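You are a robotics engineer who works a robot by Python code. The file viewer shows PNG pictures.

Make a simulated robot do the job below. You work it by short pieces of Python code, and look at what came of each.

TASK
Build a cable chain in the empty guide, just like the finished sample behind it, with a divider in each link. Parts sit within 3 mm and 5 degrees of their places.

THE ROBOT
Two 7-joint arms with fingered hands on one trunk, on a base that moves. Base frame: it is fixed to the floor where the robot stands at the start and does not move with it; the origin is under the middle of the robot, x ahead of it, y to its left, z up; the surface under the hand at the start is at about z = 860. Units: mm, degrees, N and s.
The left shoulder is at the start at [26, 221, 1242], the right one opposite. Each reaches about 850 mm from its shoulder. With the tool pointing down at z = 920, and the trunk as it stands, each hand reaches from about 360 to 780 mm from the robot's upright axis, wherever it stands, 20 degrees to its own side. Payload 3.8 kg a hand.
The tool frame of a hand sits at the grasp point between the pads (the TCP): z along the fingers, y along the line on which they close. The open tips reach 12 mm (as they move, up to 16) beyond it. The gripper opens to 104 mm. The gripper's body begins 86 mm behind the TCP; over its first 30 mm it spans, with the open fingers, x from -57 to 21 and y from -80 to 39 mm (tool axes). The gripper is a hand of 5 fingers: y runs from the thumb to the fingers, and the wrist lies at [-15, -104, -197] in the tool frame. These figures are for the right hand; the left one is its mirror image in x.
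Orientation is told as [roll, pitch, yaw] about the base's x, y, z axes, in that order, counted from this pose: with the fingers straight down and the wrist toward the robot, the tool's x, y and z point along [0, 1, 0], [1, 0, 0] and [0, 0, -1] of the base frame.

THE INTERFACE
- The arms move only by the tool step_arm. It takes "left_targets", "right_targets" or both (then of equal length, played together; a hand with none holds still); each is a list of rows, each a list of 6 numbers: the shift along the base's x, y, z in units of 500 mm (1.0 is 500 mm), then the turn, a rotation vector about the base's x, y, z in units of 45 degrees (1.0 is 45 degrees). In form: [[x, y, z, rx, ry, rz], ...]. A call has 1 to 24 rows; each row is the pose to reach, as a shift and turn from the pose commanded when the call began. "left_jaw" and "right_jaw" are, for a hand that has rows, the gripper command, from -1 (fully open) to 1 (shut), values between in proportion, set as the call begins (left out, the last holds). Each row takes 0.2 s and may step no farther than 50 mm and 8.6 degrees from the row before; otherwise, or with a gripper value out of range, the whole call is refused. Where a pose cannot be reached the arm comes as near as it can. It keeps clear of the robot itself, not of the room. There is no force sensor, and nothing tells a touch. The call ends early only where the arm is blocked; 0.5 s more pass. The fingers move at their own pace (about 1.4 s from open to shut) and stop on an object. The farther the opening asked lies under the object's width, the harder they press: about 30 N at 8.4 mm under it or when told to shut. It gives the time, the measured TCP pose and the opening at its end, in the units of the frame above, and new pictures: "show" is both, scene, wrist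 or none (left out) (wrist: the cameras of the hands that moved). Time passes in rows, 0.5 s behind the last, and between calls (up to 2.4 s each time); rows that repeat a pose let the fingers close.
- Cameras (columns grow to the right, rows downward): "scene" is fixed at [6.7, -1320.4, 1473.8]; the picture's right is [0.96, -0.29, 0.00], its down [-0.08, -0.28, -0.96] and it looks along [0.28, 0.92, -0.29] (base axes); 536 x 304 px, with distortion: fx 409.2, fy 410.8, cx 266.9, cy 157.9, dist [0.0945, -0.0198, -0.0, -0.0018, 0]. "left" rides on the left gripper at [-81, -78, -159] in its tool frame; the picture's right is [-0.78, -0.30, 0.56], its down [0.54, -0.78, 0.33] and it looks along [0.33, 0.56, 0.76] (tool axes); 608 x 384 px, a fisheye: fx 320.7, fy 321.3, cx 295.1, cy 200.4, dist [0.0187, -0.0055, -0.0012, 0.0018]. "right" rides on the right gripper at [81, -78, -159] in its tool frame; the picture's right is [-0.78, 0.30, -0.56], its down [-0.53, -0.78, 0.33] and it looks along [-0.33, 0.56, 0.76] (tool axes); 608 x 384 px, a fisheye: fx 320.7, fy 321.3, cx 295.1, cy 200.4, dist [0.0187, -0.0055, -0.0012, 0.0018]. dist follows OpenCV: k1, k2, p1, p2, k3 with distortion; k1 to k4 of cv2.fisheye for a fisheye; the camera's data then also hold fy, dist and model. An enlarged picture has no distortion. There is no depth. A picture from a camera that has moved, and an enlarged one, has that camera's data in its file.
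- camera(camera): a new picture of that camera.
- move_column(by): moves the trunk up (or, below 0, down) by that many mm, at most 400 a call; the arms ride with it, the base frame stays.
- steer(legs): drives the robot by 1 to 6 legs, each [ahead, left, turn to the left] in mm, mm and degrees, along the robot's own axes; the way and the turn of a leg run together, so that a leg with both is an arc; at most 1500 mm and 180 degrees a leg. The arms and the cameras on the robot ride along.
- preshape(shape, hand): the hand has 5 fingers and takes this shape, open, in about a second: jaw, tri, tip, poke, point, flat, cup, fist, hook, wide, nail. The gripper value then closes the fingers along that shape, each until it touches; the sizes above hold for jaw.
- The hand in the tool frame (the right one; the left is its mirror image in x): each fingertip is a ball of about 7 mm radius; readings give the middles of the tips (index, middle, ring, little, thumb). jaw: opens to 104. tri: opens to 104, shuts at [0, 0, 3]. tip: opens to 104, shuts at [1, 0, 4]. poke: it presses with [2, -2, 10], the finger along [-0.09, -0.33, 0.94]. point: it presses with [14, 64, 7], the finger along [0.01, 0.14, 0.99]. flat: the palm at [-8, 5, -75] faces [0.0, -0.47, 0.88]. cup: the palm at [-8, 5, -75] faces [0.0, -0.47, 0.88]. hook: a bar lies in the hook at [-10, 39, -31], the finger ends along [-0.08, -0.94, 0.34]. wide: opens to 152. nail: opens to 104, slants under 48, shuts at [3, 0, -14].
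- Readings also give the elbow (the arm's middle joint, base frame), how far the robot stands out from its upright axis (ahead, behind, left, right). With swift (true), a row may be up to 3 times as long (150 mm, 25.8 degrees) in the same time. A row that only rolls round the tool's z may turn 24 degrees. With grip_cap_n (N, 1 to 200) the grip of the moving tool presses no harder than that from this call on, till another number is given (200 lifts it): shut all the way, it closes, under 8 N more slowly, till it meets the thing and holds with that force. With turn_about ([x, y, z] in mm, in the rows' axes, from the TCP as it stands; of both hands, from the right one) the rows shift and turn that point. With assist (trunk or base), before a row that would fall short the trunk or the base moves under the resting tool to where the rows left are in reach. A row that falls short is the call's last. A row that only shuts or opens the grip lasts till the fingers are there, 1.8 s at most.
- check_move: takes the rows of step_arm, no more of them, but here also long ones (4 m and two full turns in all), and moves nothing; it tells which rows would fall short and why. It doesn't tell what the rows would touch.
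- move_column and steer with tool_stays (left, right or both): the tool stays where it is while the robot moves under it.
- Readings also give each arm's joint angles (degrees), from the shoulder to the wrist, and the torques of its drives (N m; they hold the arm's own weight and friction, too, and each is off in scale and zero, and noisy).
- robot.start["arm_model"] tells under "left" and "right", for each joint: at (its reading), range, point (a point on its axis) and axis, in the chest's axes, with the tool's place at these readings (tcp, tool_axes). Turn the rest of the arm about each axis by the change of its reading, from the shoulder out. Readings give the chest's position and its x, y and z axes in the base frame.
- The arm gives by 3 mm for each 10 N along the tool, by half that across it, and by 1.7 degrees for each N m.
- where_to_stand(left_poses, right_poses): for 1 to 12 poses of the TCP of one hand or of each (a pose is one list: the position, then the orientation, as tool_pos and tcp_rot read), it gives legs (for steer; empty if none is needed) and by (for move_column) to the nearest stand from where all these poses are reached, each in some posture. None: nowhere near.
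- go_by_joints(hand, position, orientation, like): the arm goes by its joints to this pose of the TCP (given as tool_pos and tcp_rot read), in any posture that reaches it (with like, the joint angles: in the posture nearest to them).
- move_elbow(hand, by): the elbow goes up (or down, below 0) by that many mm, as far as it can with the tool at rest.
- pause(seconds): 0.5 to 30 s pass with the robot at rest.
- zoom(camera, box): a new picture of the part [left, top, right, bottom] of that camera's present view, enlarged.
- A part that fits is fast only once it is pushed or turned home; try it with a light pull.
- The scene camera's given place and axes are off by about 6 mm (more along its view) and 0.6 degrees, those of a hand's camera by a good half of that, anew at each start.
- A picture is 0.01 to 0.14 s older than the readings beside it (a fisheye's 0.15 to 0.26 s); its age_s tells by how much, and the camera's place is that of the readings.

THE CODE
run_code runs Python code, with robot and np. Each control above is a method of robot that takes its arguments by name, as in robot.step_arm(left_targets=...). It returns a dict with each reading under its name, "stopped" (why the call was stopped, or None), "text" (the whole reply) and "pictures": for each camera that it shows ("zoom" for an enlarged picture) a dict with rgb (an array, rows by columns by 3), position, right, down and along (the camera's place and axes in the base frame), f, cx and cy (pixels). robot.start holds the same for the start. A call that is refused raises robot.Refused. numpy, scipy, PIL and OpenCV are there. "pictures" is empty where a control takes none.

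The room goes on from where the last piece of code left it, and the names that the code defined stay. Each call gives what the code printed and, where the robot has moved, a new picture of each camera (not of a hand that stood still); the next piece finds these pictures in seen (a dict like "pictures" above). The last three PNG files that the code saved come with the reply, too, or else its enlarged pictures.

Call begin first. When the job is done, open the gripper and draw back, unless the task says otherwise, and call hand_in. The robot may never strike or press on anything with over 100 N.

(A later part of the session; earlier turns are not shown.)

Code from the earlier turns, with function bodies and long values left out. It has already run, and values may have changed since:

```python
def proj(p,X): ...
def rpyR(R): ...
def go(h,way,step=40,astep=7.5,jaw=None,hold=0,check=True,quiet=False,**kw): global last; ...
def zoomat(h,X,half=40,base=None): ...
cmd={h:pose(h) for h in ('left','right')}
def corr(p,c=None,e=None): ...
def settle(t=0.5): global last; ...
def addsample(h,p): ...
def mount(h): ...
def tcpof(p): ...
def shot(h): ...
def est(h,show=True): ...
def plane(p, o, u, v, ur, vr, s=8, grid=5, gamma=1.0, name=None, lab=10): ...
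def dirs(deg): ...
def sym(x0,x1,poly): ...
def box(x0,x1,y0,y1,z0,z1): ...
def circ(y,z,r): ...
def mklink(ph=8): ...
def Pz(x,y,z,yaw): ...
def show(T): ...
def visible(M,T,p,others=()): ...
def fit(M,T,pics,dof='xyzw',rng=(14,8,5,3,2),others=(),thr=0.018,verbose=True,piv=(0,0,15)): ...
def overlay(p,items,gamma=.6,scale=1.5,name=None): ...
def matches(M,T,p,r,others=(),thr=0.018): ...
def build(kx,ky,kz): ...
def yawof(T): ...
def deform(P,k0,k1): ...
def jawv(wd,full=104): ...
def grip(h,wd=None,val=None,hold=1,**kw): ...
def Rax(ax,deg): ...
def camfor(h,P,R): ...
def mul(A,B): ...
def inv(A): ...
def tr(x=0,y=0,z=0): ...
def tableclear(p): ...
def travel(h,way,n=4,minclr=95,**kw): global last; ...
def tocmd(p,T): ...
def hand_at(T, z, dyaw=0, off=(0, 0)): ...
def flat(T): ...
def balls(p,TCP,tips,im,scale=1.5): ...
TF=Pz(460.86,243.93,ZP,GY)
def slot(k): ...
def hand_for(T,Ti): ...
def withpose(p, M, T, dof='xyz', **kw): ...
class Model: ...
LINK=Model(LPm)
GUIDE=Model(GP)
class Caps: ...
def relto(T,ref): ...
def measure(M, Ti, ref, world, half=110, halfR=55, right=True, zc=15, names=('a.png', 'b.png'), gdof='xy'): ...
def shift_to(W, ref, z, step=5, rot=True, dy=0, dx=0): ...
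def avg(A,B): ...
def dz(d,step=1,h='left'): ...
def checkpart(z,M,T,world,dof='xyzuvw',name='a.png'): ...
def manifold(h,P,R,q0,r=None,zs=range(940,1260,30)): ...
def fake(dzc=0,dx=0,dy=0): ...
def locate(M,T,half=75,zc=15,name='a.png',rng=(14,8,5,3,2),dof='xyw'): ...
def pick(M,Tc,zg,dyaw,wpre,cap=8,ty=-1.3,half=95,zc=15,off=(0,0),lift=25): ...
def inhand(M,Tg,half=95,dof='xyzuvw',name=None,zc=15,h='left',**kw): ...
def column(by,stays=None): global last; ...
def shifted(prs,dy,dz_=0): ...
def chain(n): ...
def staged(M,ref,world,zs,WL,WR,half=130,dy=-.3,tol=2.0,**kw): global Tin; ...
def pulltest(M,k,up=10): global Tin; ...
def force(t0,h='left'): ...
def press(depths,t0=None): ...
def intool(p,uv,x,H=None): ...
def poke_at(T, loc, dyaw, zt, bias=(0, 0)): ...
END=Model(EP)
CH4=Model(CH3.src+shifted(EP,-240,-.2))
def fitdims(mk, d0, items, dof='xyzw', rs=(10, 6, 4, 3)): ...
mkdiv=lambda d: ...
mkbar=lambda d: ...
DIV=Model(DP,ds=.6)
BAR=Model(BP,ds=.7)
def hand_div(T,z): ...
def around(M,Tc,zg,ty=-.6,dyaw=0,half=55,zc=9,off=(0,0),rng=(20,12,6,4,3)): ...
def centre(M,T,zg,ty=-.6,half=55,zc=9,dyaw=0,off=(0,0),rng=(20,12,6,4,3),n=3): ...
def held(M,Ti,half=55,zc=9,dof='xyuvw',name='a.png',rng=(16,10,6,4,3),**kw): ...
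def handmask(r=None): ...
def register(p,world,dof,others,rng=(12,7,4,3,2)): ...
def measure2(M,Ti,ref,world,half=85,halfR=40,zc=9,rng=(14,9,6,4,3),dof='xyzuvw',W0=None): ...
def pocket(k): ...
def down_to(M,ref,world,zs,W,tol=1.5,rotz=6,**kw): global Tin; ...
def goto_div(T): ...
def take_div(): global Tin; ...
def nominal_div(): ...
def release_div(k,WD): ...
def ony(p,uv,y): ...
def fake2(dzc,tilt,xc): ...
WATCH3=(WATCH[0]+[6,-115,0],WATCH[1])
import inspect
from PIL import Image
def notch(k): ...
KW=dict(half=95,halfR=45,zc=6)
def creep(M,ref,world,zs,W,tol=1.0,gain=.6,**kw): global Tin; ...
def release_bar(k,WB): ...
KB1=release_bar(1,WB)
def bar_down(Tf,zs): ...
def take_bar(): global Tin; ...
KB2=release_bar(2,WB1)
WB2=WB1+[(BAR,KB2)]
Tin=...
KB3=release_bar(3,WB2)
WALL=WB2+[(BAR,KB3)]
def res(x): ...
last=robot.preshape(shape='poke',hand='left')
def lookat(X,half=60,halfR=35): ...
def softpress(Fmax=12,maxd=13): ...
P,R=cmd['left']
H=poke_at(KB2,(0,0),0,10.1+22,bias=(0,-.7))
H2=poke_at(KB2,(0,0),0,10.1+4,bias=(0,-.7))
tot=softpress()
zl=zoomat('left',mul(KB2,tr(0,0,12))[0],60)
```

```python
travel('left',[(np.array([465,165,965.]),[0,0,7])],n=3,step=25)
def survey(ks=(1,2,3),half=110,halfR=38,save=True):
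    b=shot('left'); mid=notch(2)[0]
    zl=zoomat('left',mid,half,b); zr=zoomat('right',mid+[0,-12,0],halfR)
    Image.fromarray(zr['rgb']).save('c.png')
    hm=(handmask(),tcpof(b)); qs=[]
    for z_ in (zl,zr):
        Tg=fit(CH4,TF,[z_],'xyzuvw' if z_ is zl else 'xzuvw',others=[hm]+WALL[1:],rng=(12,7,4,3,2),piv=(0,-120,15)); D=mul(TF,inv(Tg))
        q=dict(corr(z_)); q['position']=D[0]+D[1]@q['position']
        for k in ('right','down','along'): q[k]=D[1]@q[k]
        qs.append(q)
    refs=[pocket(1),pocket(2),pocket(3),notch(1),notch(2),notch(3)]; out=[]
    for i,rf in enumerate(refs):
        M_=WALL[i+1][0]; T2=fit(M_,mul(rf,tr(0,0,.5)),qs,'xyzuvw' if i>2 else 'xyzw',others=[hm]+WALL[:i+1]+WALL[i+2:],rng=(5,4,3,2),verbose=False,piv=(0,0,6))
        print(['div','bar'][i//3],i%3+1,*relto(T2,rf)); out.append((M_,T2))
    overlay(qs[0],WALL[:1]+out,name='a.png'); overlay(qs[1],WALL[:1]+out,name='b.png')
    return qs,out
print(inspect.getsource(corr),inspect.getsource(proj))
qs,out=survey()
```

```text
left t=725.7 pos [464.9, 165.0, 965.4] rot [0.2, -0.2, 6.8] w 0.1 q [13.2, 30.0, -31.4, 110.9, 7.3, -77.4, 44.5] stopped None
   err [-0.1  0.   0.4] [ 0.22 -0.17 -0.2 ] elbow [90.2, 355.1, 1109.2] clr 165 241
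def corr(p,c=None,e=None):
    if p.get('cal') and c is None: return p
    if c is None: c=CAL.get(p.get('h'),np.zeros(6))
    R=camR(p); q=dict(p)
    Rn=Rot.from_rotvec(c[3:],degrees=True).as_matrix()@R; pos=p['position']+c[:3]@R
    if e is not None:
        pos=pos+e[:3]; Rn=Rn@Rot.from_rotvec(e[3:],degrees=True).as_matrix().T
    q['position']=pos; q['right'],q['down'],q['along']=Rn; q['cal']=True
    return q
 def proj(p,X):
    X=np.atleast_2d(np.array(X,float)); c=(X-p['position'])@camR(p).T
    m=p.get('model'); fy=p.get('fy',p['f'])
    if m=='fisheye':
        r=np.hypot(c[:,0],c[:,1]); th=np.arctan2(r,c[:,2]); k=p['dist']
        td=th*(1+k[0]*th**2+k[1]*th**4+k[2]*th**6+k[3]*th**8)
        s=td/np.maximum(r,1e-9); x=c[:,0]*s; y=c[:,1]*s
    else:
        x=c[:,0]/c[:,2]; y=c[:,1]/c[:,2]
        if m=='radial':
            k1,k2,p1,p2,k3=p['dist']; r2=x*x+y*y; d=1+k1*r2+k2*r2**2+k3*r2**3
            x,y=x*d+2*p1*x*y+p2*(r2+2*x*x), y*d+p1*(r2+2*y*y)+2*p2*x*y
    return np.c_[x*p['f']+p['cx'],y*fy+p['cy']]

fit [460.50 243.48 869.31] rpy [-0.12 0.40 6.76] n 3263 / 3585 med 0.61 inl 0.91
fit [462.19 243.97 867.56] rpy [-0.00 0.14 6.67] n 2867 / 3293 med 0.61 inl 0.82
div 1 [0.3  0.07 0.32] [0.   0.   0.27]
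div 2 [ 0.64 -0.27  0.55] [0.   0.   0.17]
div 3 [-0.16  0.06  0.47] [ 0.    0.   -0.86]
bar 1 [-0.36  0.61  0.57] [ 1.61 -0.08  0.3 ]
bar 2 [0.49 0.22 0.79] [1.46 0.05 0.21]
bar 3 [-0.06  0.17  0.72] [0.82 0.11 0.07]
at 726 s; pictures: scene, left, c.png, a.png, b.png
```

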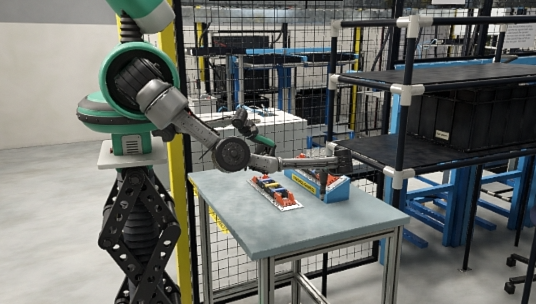

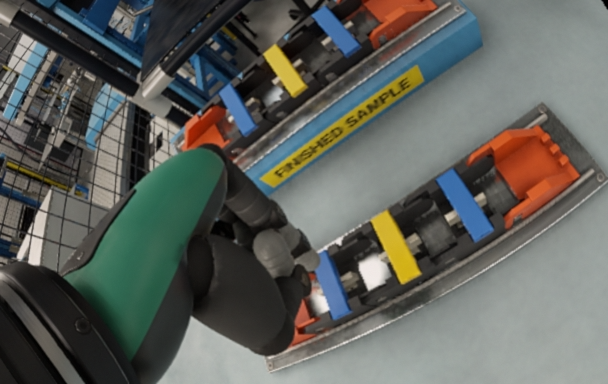

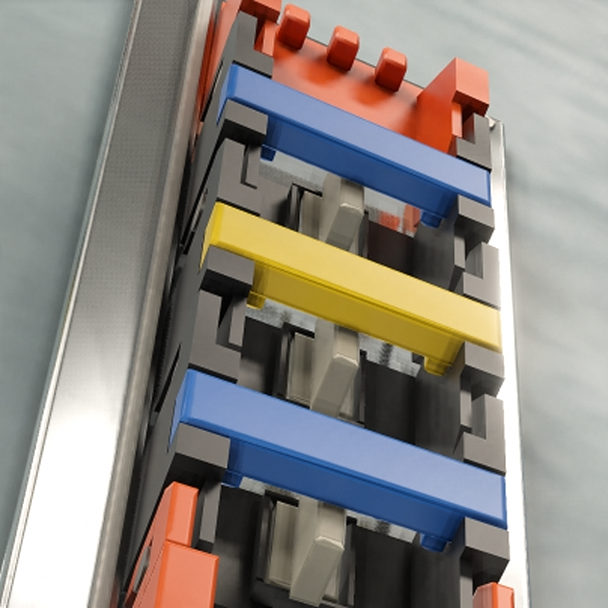

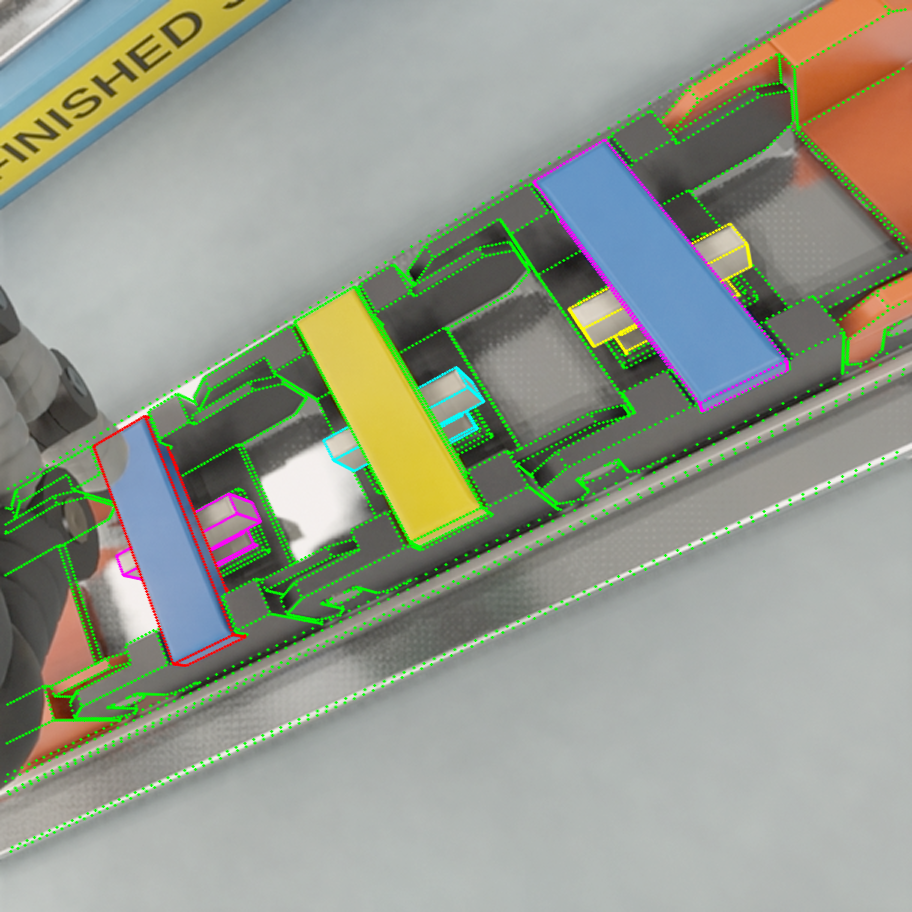

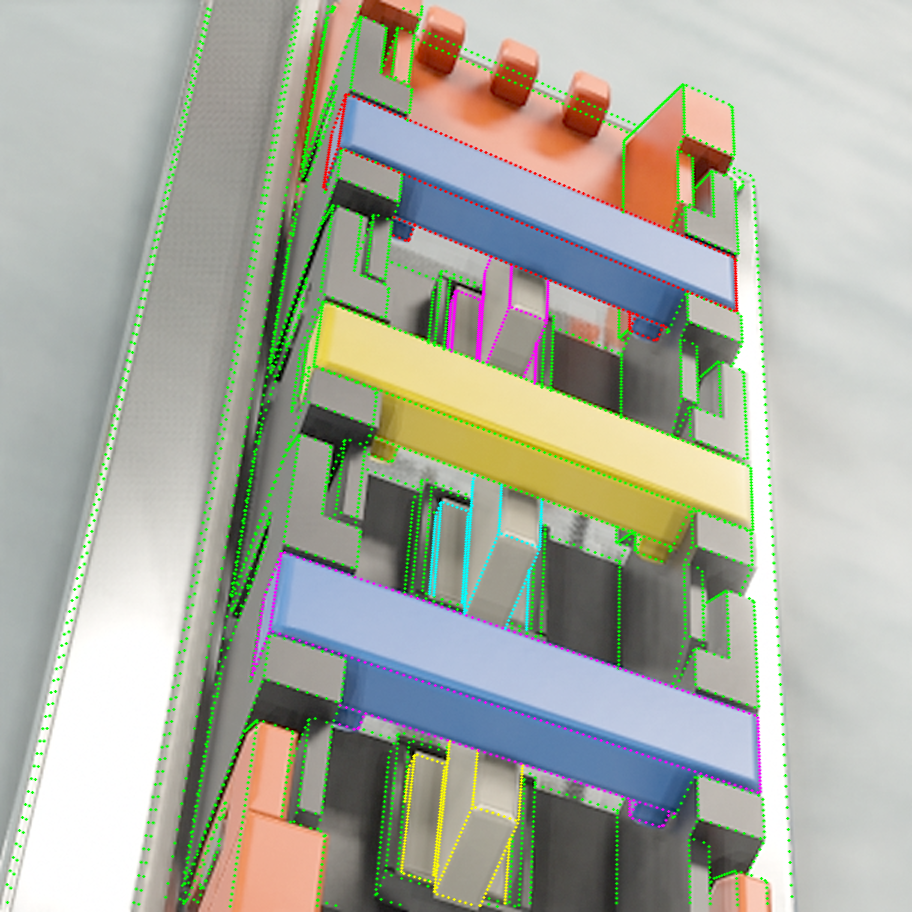

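```python
H=poke_at(KB1,(3,0),0,10.1+22,bias=(0,-.5)); H2=poke_at(KB1,(3,0),0,10.1+4,bias=(0,-.5))
travel('left',[H],n=3,step=20); travel('left',[H2],step=7)
tot=softpress(Fmax=10)
zl=zoomat('left',mul(KB1,tr(0,0,12))[0],60)
dz(tot+3,step=3); dz(18,step=8)
travel('left',[(np.array([455,190,985.]),[0,0,7])],n=3,step=25)
last=robot.preshape(shape='jaw',hand='left'); grip('left',val=-1,grip_cap_n=200)
qs,out=survey()
Image.fromarray(zl['rgb']).save('c.png')
```

```text
left t=727.1 pos [468.1, 186.7, 930.4] rot [0.2, -0.2, 6.8] w 0.1 q [10.7, 31.6, -30.4, 106.4, 7.5, -70.2, 44.0] stopped None
   err [-1.71  0.62 -1.06] [ 0.22 -0.17 -0.13] elbow [82.5, 363.1, 1107.9] clr 157 243
left t=728.6 pos [468.1, 185.8, 912.4] rot [0.2, -0.2, 6.8] w 0.1 q [10.1, 30.9, -31.0, 103.8, 6.3, -67.5, 44.3] stopped None
   err [-1.62 -0.58 -1.06] [ 0.22 -0.17 -0.13] elbow [78.9, 357.3, 1107.1] clr 163 244
down 2.5 F [-0.2  0.2  0.1] z 910.2 [-2.9, 0.2, 2.2]
down 3.8 F [-0.2  0.1  0.7] z 909.9 [-2.1, -0.7, 3.2]
down 5.1 F [0.6 0.  1.6] z 909.4 [-2.1, -0.7, 3.2]
down 6.4 F [-0.6 -0.   5.3] z 909.2 [-2.1, -0.7, 3.2]
down 7.7 F [-0.5  0.2  6.2] z 909.3 [-2.1, -0.7, 3.2]
down 9.0 F [-1.1  0.4  8.8] z 909.2 [-2.3, 0.3, 3.6]
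down 10.3 F [0.4 0.3 8.2] z 908.1 [-2.3, 0.3, 3.6]
down 11.6 F [-0.9  0.4 11.6] z 908.6 [-2.3, 0.3, 3.6]
left t=742.2 pos [455.4, 189.6, 984.6] rot [0.2, -0.2, 6.8] w 0.1 q [11.3, 34.7, -27.8, 115.7, 11.5, -78.7, 43.7] stopped None
   err [ 0.4 -0.4 -0.4] [ 0.22 -0.17 -0.2 ] elbow [81.8, 373.6, 1115.7] clr 147 249
w 97.5 [[-5.1, 57.2, 2.7], [10.8, 59.3, 3.9], [27.0, 59.7, 0.4], [43.0, 56.6, -19.0], [0.0, -60.0, 0.8]]
fit [460.01 243.67 870.36] rpy [-0.13 0.60 6.70] n 3571 / 3896 med 0.63 inl 0.90
fit [461.84 244.06 869.35] rpy [0.51 0.43 6.81] n 2653 / 3366 med 0.90 inl 0.78
div 1 [ 0.86  0.05 -0.6 ] [0.   0.   1.65]
div 2 [ 0.78 -0.13 -0.33] [0.   0.   0.24]
div 3 [-0.14  0.04  0.57] [ 0.    0.   -0.98]
bar 1 [ 0.57 -0.09  0.01] [-3.27 -0.42 -0.01]
bar 2 [0.58 0.18 0.16] [ 0.71 -0.12  0.13]
bar 3 [-0.07  0.13  0.62] [ 0.5  -0.09  0.06]
at 745 s; pictures: scene, left, a.png, b.png, c.png
```

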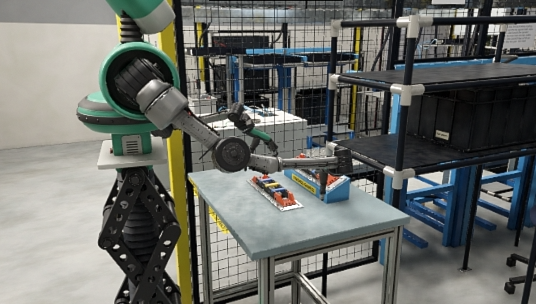

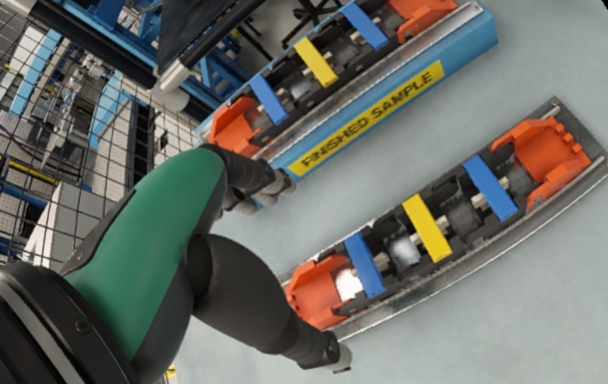

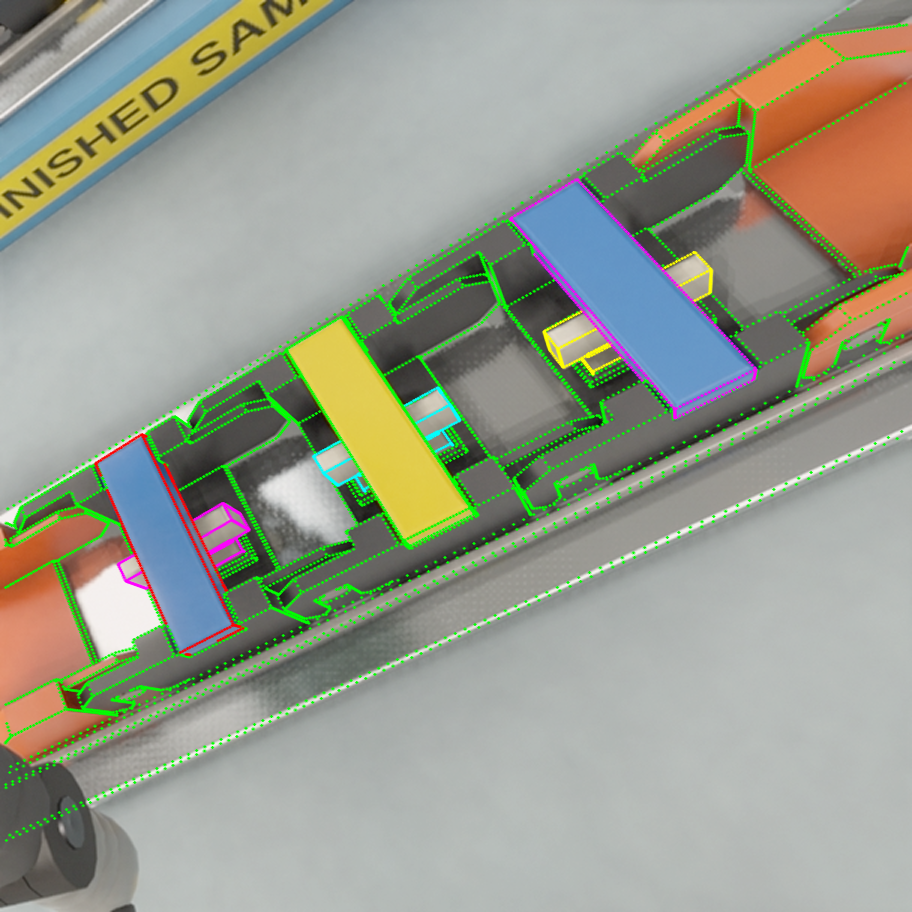

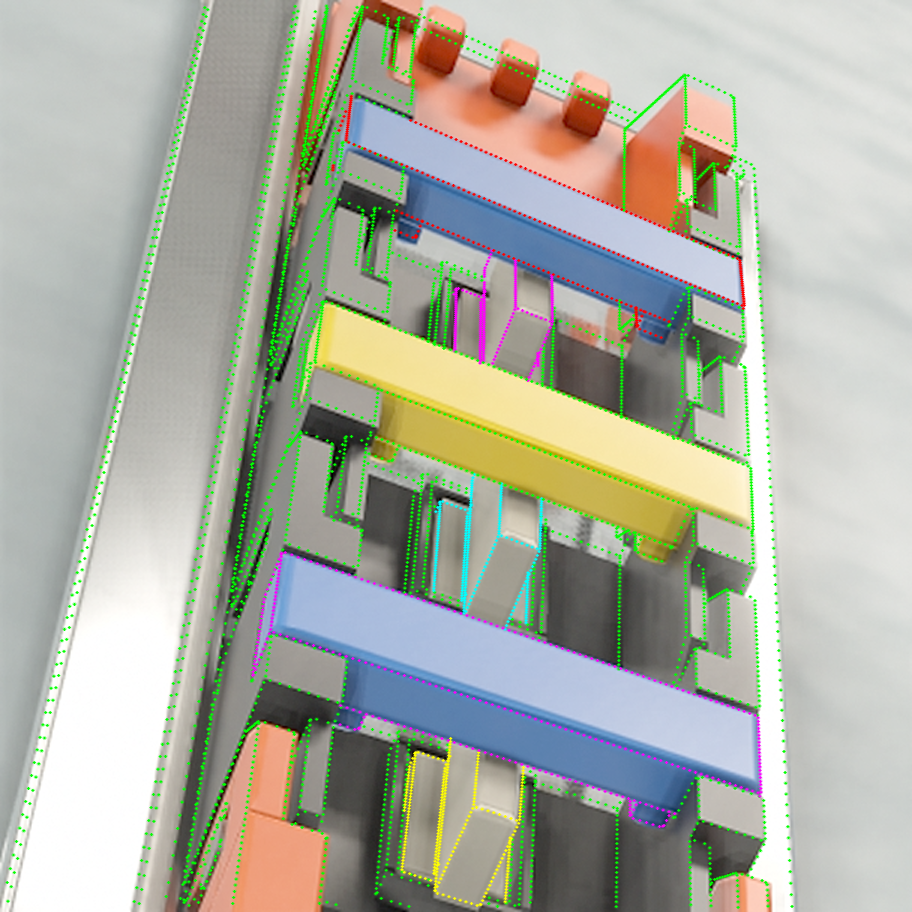

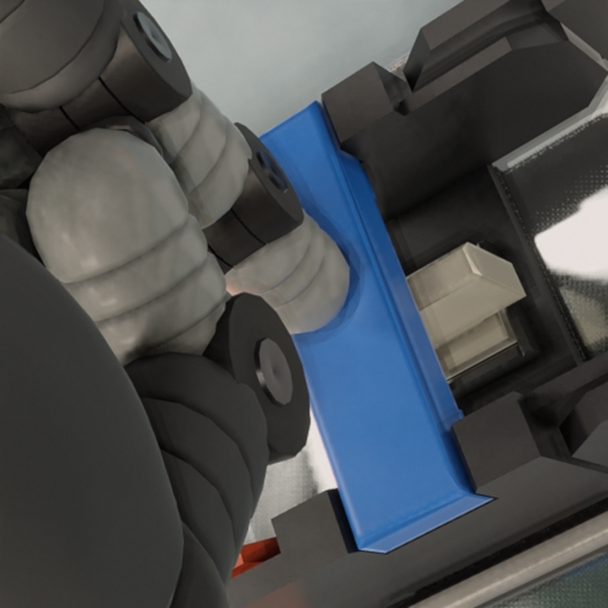

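```python
travel('left',[(np.array([345,150,965.]),[0,0,28])],n=3,step=25)
b=shot('left'); mid=mul(slot(2),tr(0,-15,15))[0]
print(proj(b,mid))
zl=zoomat('left',mid,150,b); zr=zoomat('right',mid+[0,-25,0],70)
hm=(handmask(),tcpof(b)); qs=[]
for z_ in (zl,zr):
    best=None
    Tg=fit(CH4,TF,[z_],'xz' ,others=WALL[1:],rng=(12,7,4),piv=(0,-120,15),verbose=False)
    Tg=fit(CH4,Tg,[z_],'xyzuvw',others=[(m_,mul(mul(Tg,inv(TF)),t_)) for m_,t_ in WALL[1:]],rng=(8,6,4,3,2,2),piv=(0,-120,15)); D=mul(TF,inv(Tg))
    q=dict(corr(z_)); q['position']=D[0]+D[1]@q['position']
    for k in ('right','down','along'): q[k]=D[1]@q[k]
    qs.append(q)
parts=[('link1',LINK,slot(1)),('link2',LINK,slot(2)),('link3',LINK,slot(3)),('end',END,slot(4))]+[('div%d'%k,DIV,pocket(k)) for k in (1,2,3)]+[('bar%d'%k,BAR,mul(notch(k),tr(0,.2,.5))) for k in (1,2,3)]
allp=[(GUIDE,TF)]+[(m_,t_) for _,m_,t_ in parts]; out=[]
for i,(nm,M_,T_) in enumerate(parts):
    T2=fit(M_,T_,qs,'xyzuvw' if M_ is not DIV else 'xyzw',others=allp[:i+1]+allp[i+2:],rng=(4,3,2,2),verbose=False,piv=(0,0,8)); print(nm,*relto(T2,T_)); out.append((M_,T2))
overlay(qs[0],[(GUIDE,TF)]+out,name='a.png'); overlay(qs[1],[(GUIDE,TF)]+out,name='b.png')
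Image.fromarray(zoomat('left',notch(1)[0]*.5+notch(2)[0]*.5,65,b)['rgb']).save('c.png')
```

```text
left t=749.9 pos [344.3, 149.9, 965.3] rot [0.0, 0.1, 27.9] w 97.6 q [-2.7, 28.4, -36.5, 129.0, -14.2, -95.7, 68.1] stopped None
   err [-0.7 -0.1  0.3] [-0.05  0.09 -0.1 ] elbow [20.5, 345.2, 1088.1] clr 190 265
[[398.24 127.4 ]]
fit [460.72 243.15 868.73] rpy [-0.17 0.33 6.61] n 4191 / 4514 med 0.55 inl 0.90
fit [462.28 242.04 868.09] rpy [-0.22 0.30 6.66] n 4238 / 4437 med 0.62 inl 0.90
link1 [ 0.5   0.1  -0.28] [-0.03 -0.07  0.33]
link2 [ 0.5  -0.15 -0.36] [-0.24 -0.16  0.09]
link3 [-0.15 -0.09 -0.44] [-0.07 -0.05 -0.07]
end [ 0.14 -0.04 -0.17] [-0.39 -0.18 -0.08]
div1 [ 0.97 -0.16  0.27] [0.   0.   0.15]
div2 [ 0.49 -0.36  0.31] [0.   0.   0.24]
div3 [-0.31 -0.13  0.2 ] [ 0.    0.   -0.98]
bar1 [ 0.35 -0.49  0.92] [-2.48 -0.35 -0.13]
bar2 [0.28 0.23 0.23] [1.95 0.1  0.35]
bar3 [-0.29  0.07  0.13] [0.88 0.33 0.24]
at 752 s; pictures: scene, left, a.png, b.png, c.png
```

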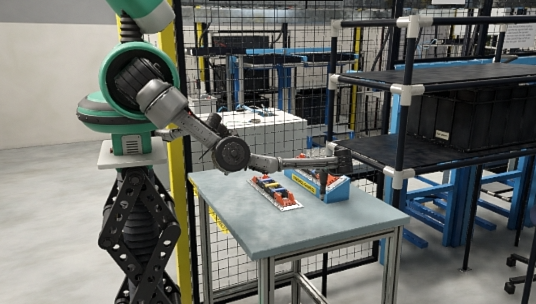

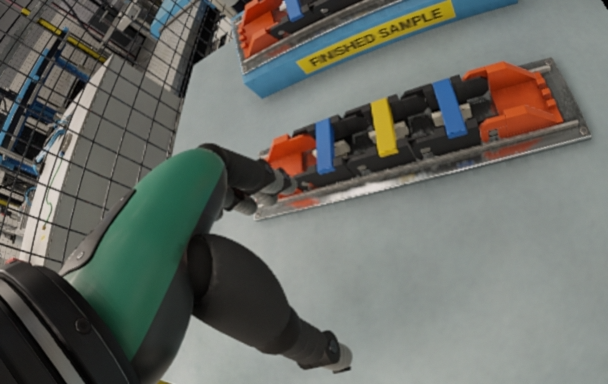

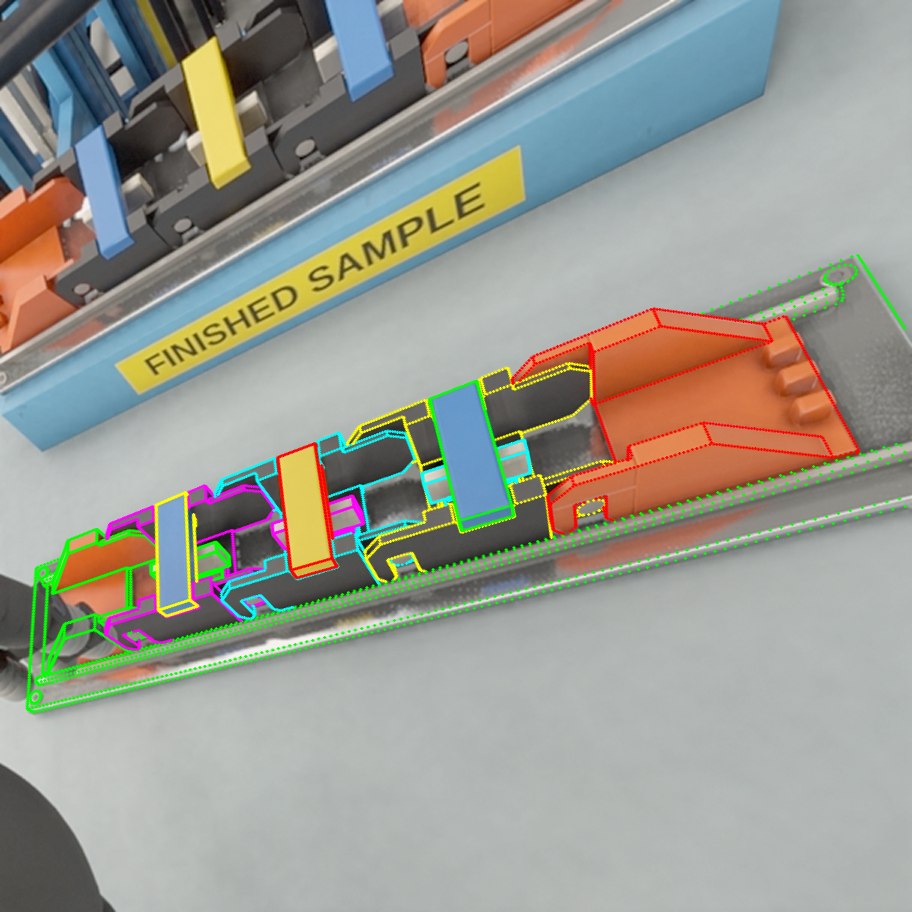

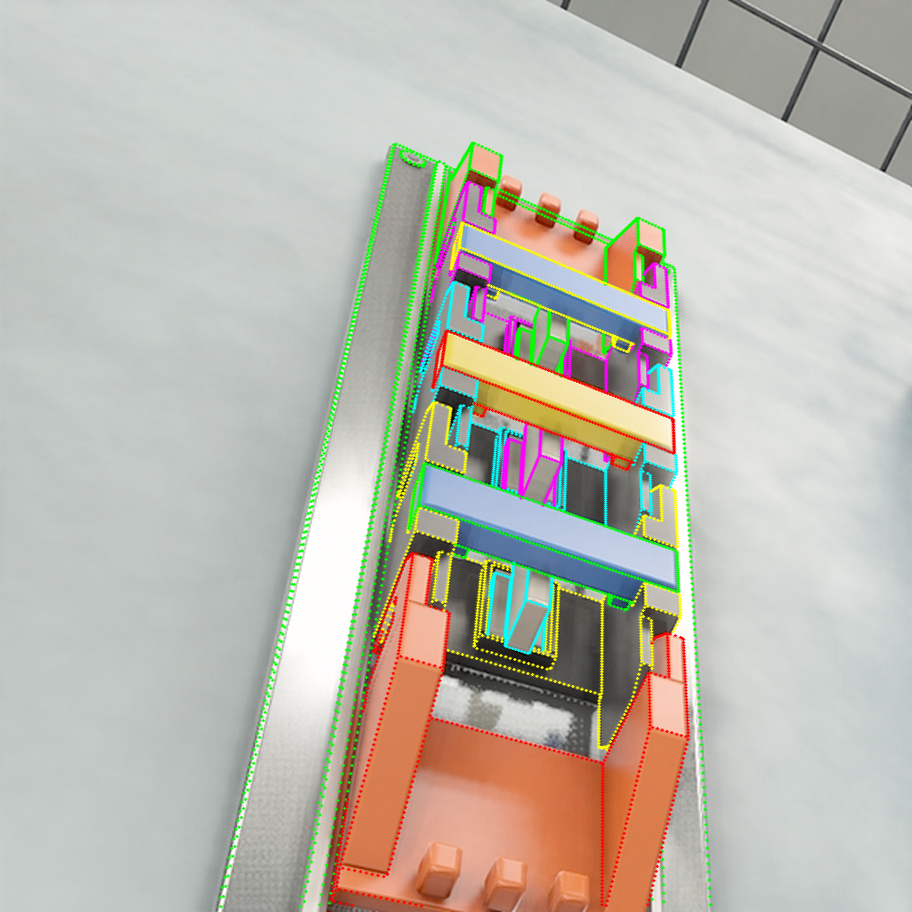

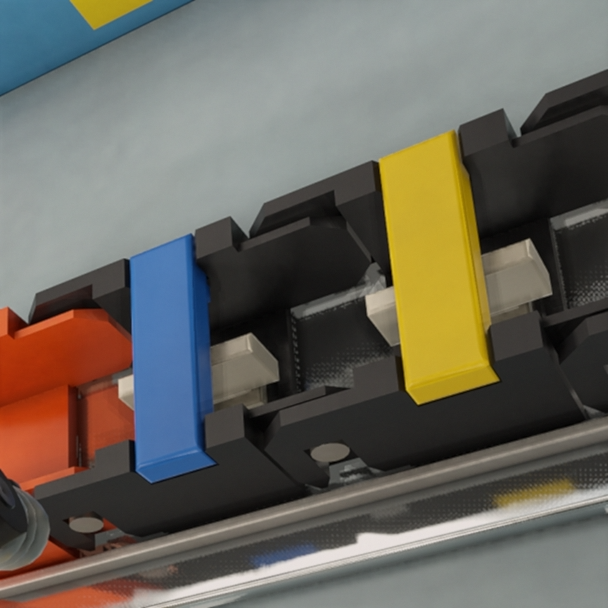

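```python
travel('left',[(np.array([390,190,1060.]),[0,0,15])],n=3,step=25,minclr=110)
go('right',[(np.array([490,-190,1085.]),WATCH3[1])],step=25); last=robot.pause(seconds=2)
print(last['text'])
r=robot.zoom(camera='scene',box=[215,135,365,225]); Image.fromarray(r['pictures']['zoom']['rgb']).save('a.png')
z_=zoomat('left',np.array([555,120,910.]),160); Image.fromarray(z_['rgb']).save('b.png')
z_=zoomat('right',np.array([555,110,910.]),110); Image.fromarray(z_['rgb']).save('c.png')
```

```text
left t=757.3 pos [388.8, 190.5, 1060.5] rot [0.0, 0.1, 15.2] w 97.6 q [6.3, 33.7, -22.2, 135.3, 7.7, -98.9, 49.6] stopped None
   err [-1.2  0.5  0.5] [-0.03  0.1   0.2 ] elbow [65.6, 373.4, 1113.2] clr 150 255
right t=759.2 pos [491.2, -190.5, 1085.6] rot [6.7, -23.8, 73.8] w 103.6 q [28.3, 27.9, -4.6, 81.6, 87.9, -90.3, -61.8] stopped None
   err [ 1.2 -0.5  0.6] [-0.33 -0.08  0.2 ]
clock: 761.2
left_tool_pos: [387.9, 189.4, 1061.2]
left_tcp_rot: [0.0, 0.0, 15.2]
left_gripper_width: 97.6
left_shape: jaw
left_fingertips: [[-5.1, 57.2, 2.7], [10.8, 59.3, 3.9], [27.0, 59.7, 0.4], [43.0, 56.6, -19.0], [0.0, -60.0, 0.8]]
left_joint angles: [6.3, 33.7, -22.2, 135.3, 7.7, -98.9, 49.6]
left_joint torques: [7.47, 3.15, 3.66, 3.88, -0.57, 0.55, -0.24]
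left_elbow: [65.6, 373.4, 1113.2]
right_tool_pos: [491.1, -190.2, 1085.5]
right_tcp_rot: [6.9, -24.0, 73.8]
right_gripper_width: 103.6
right_shape: jaw
right_fingertips: [[6.4, 58.2, 3.5], [-11.2, 58.8, 4.0], [-27.9, 58.7, 0.3], [-42.5, 57.4, -19.7], [-0.4, -58.1, 1.8]]
right_joint angles: [28.4, 27.8, -4.7, 81.6, 87.9, -90.3, -61.8]
right_joint torques: [14.53, 4.89, 5.34, 7.05, 0.96, 0.46, 0.05]
right_elbow: [160.3, -355.1, 1142.4]
trunk travel left (down, up): [-425.0, 32.0]
robot x, y, heading: [-0.2, 1.7, 0.1]
stands out: [557.0, 324.0, 445.0, 418.0]
chest position: [-29.2, -0.2, 1354.9]
chest axes: [[1.0, 0.0, -0.0035], [0.0, 1.0, 0.0], [0.0035, 0.0, 1.0]]
at 762 s; pictures: scene, right, left, a.png, b.png, c.png
```

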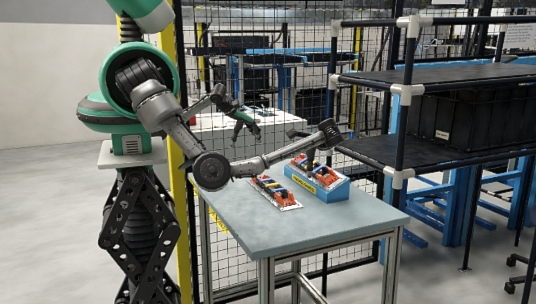

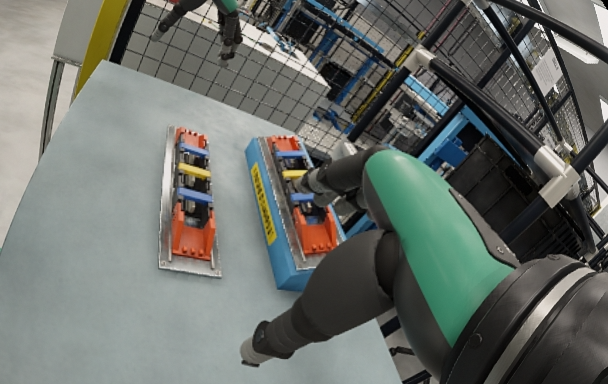

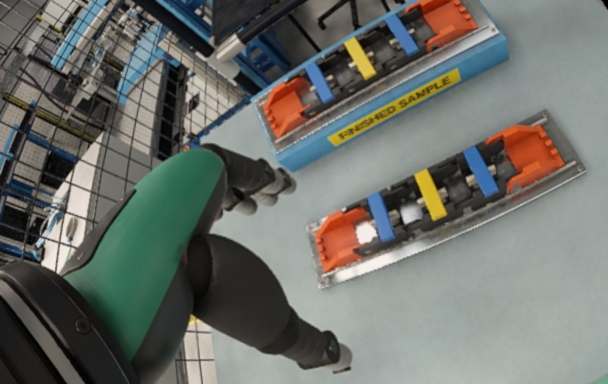

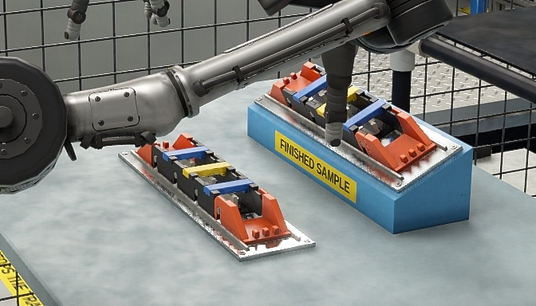

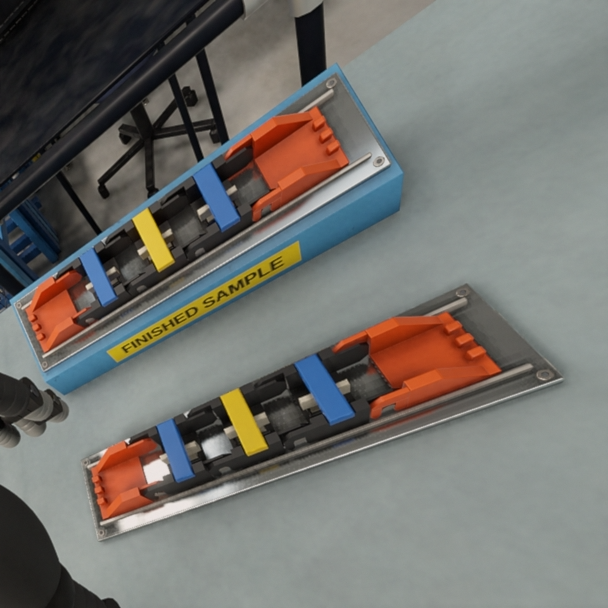

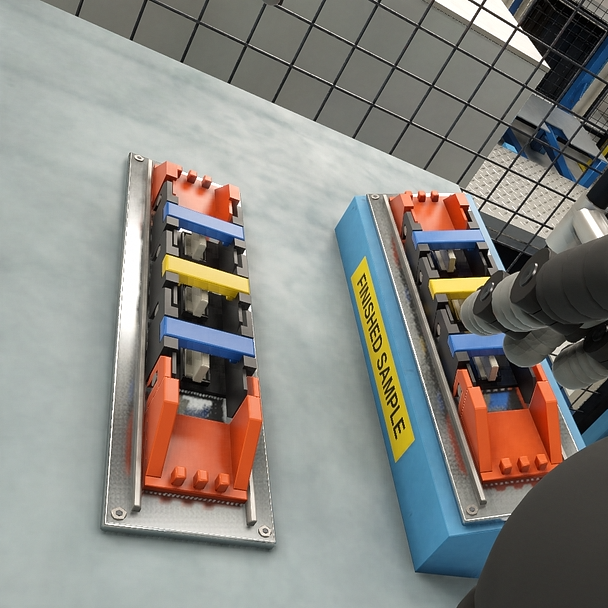

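Request:
hand_in()

```text
Handed in.
```

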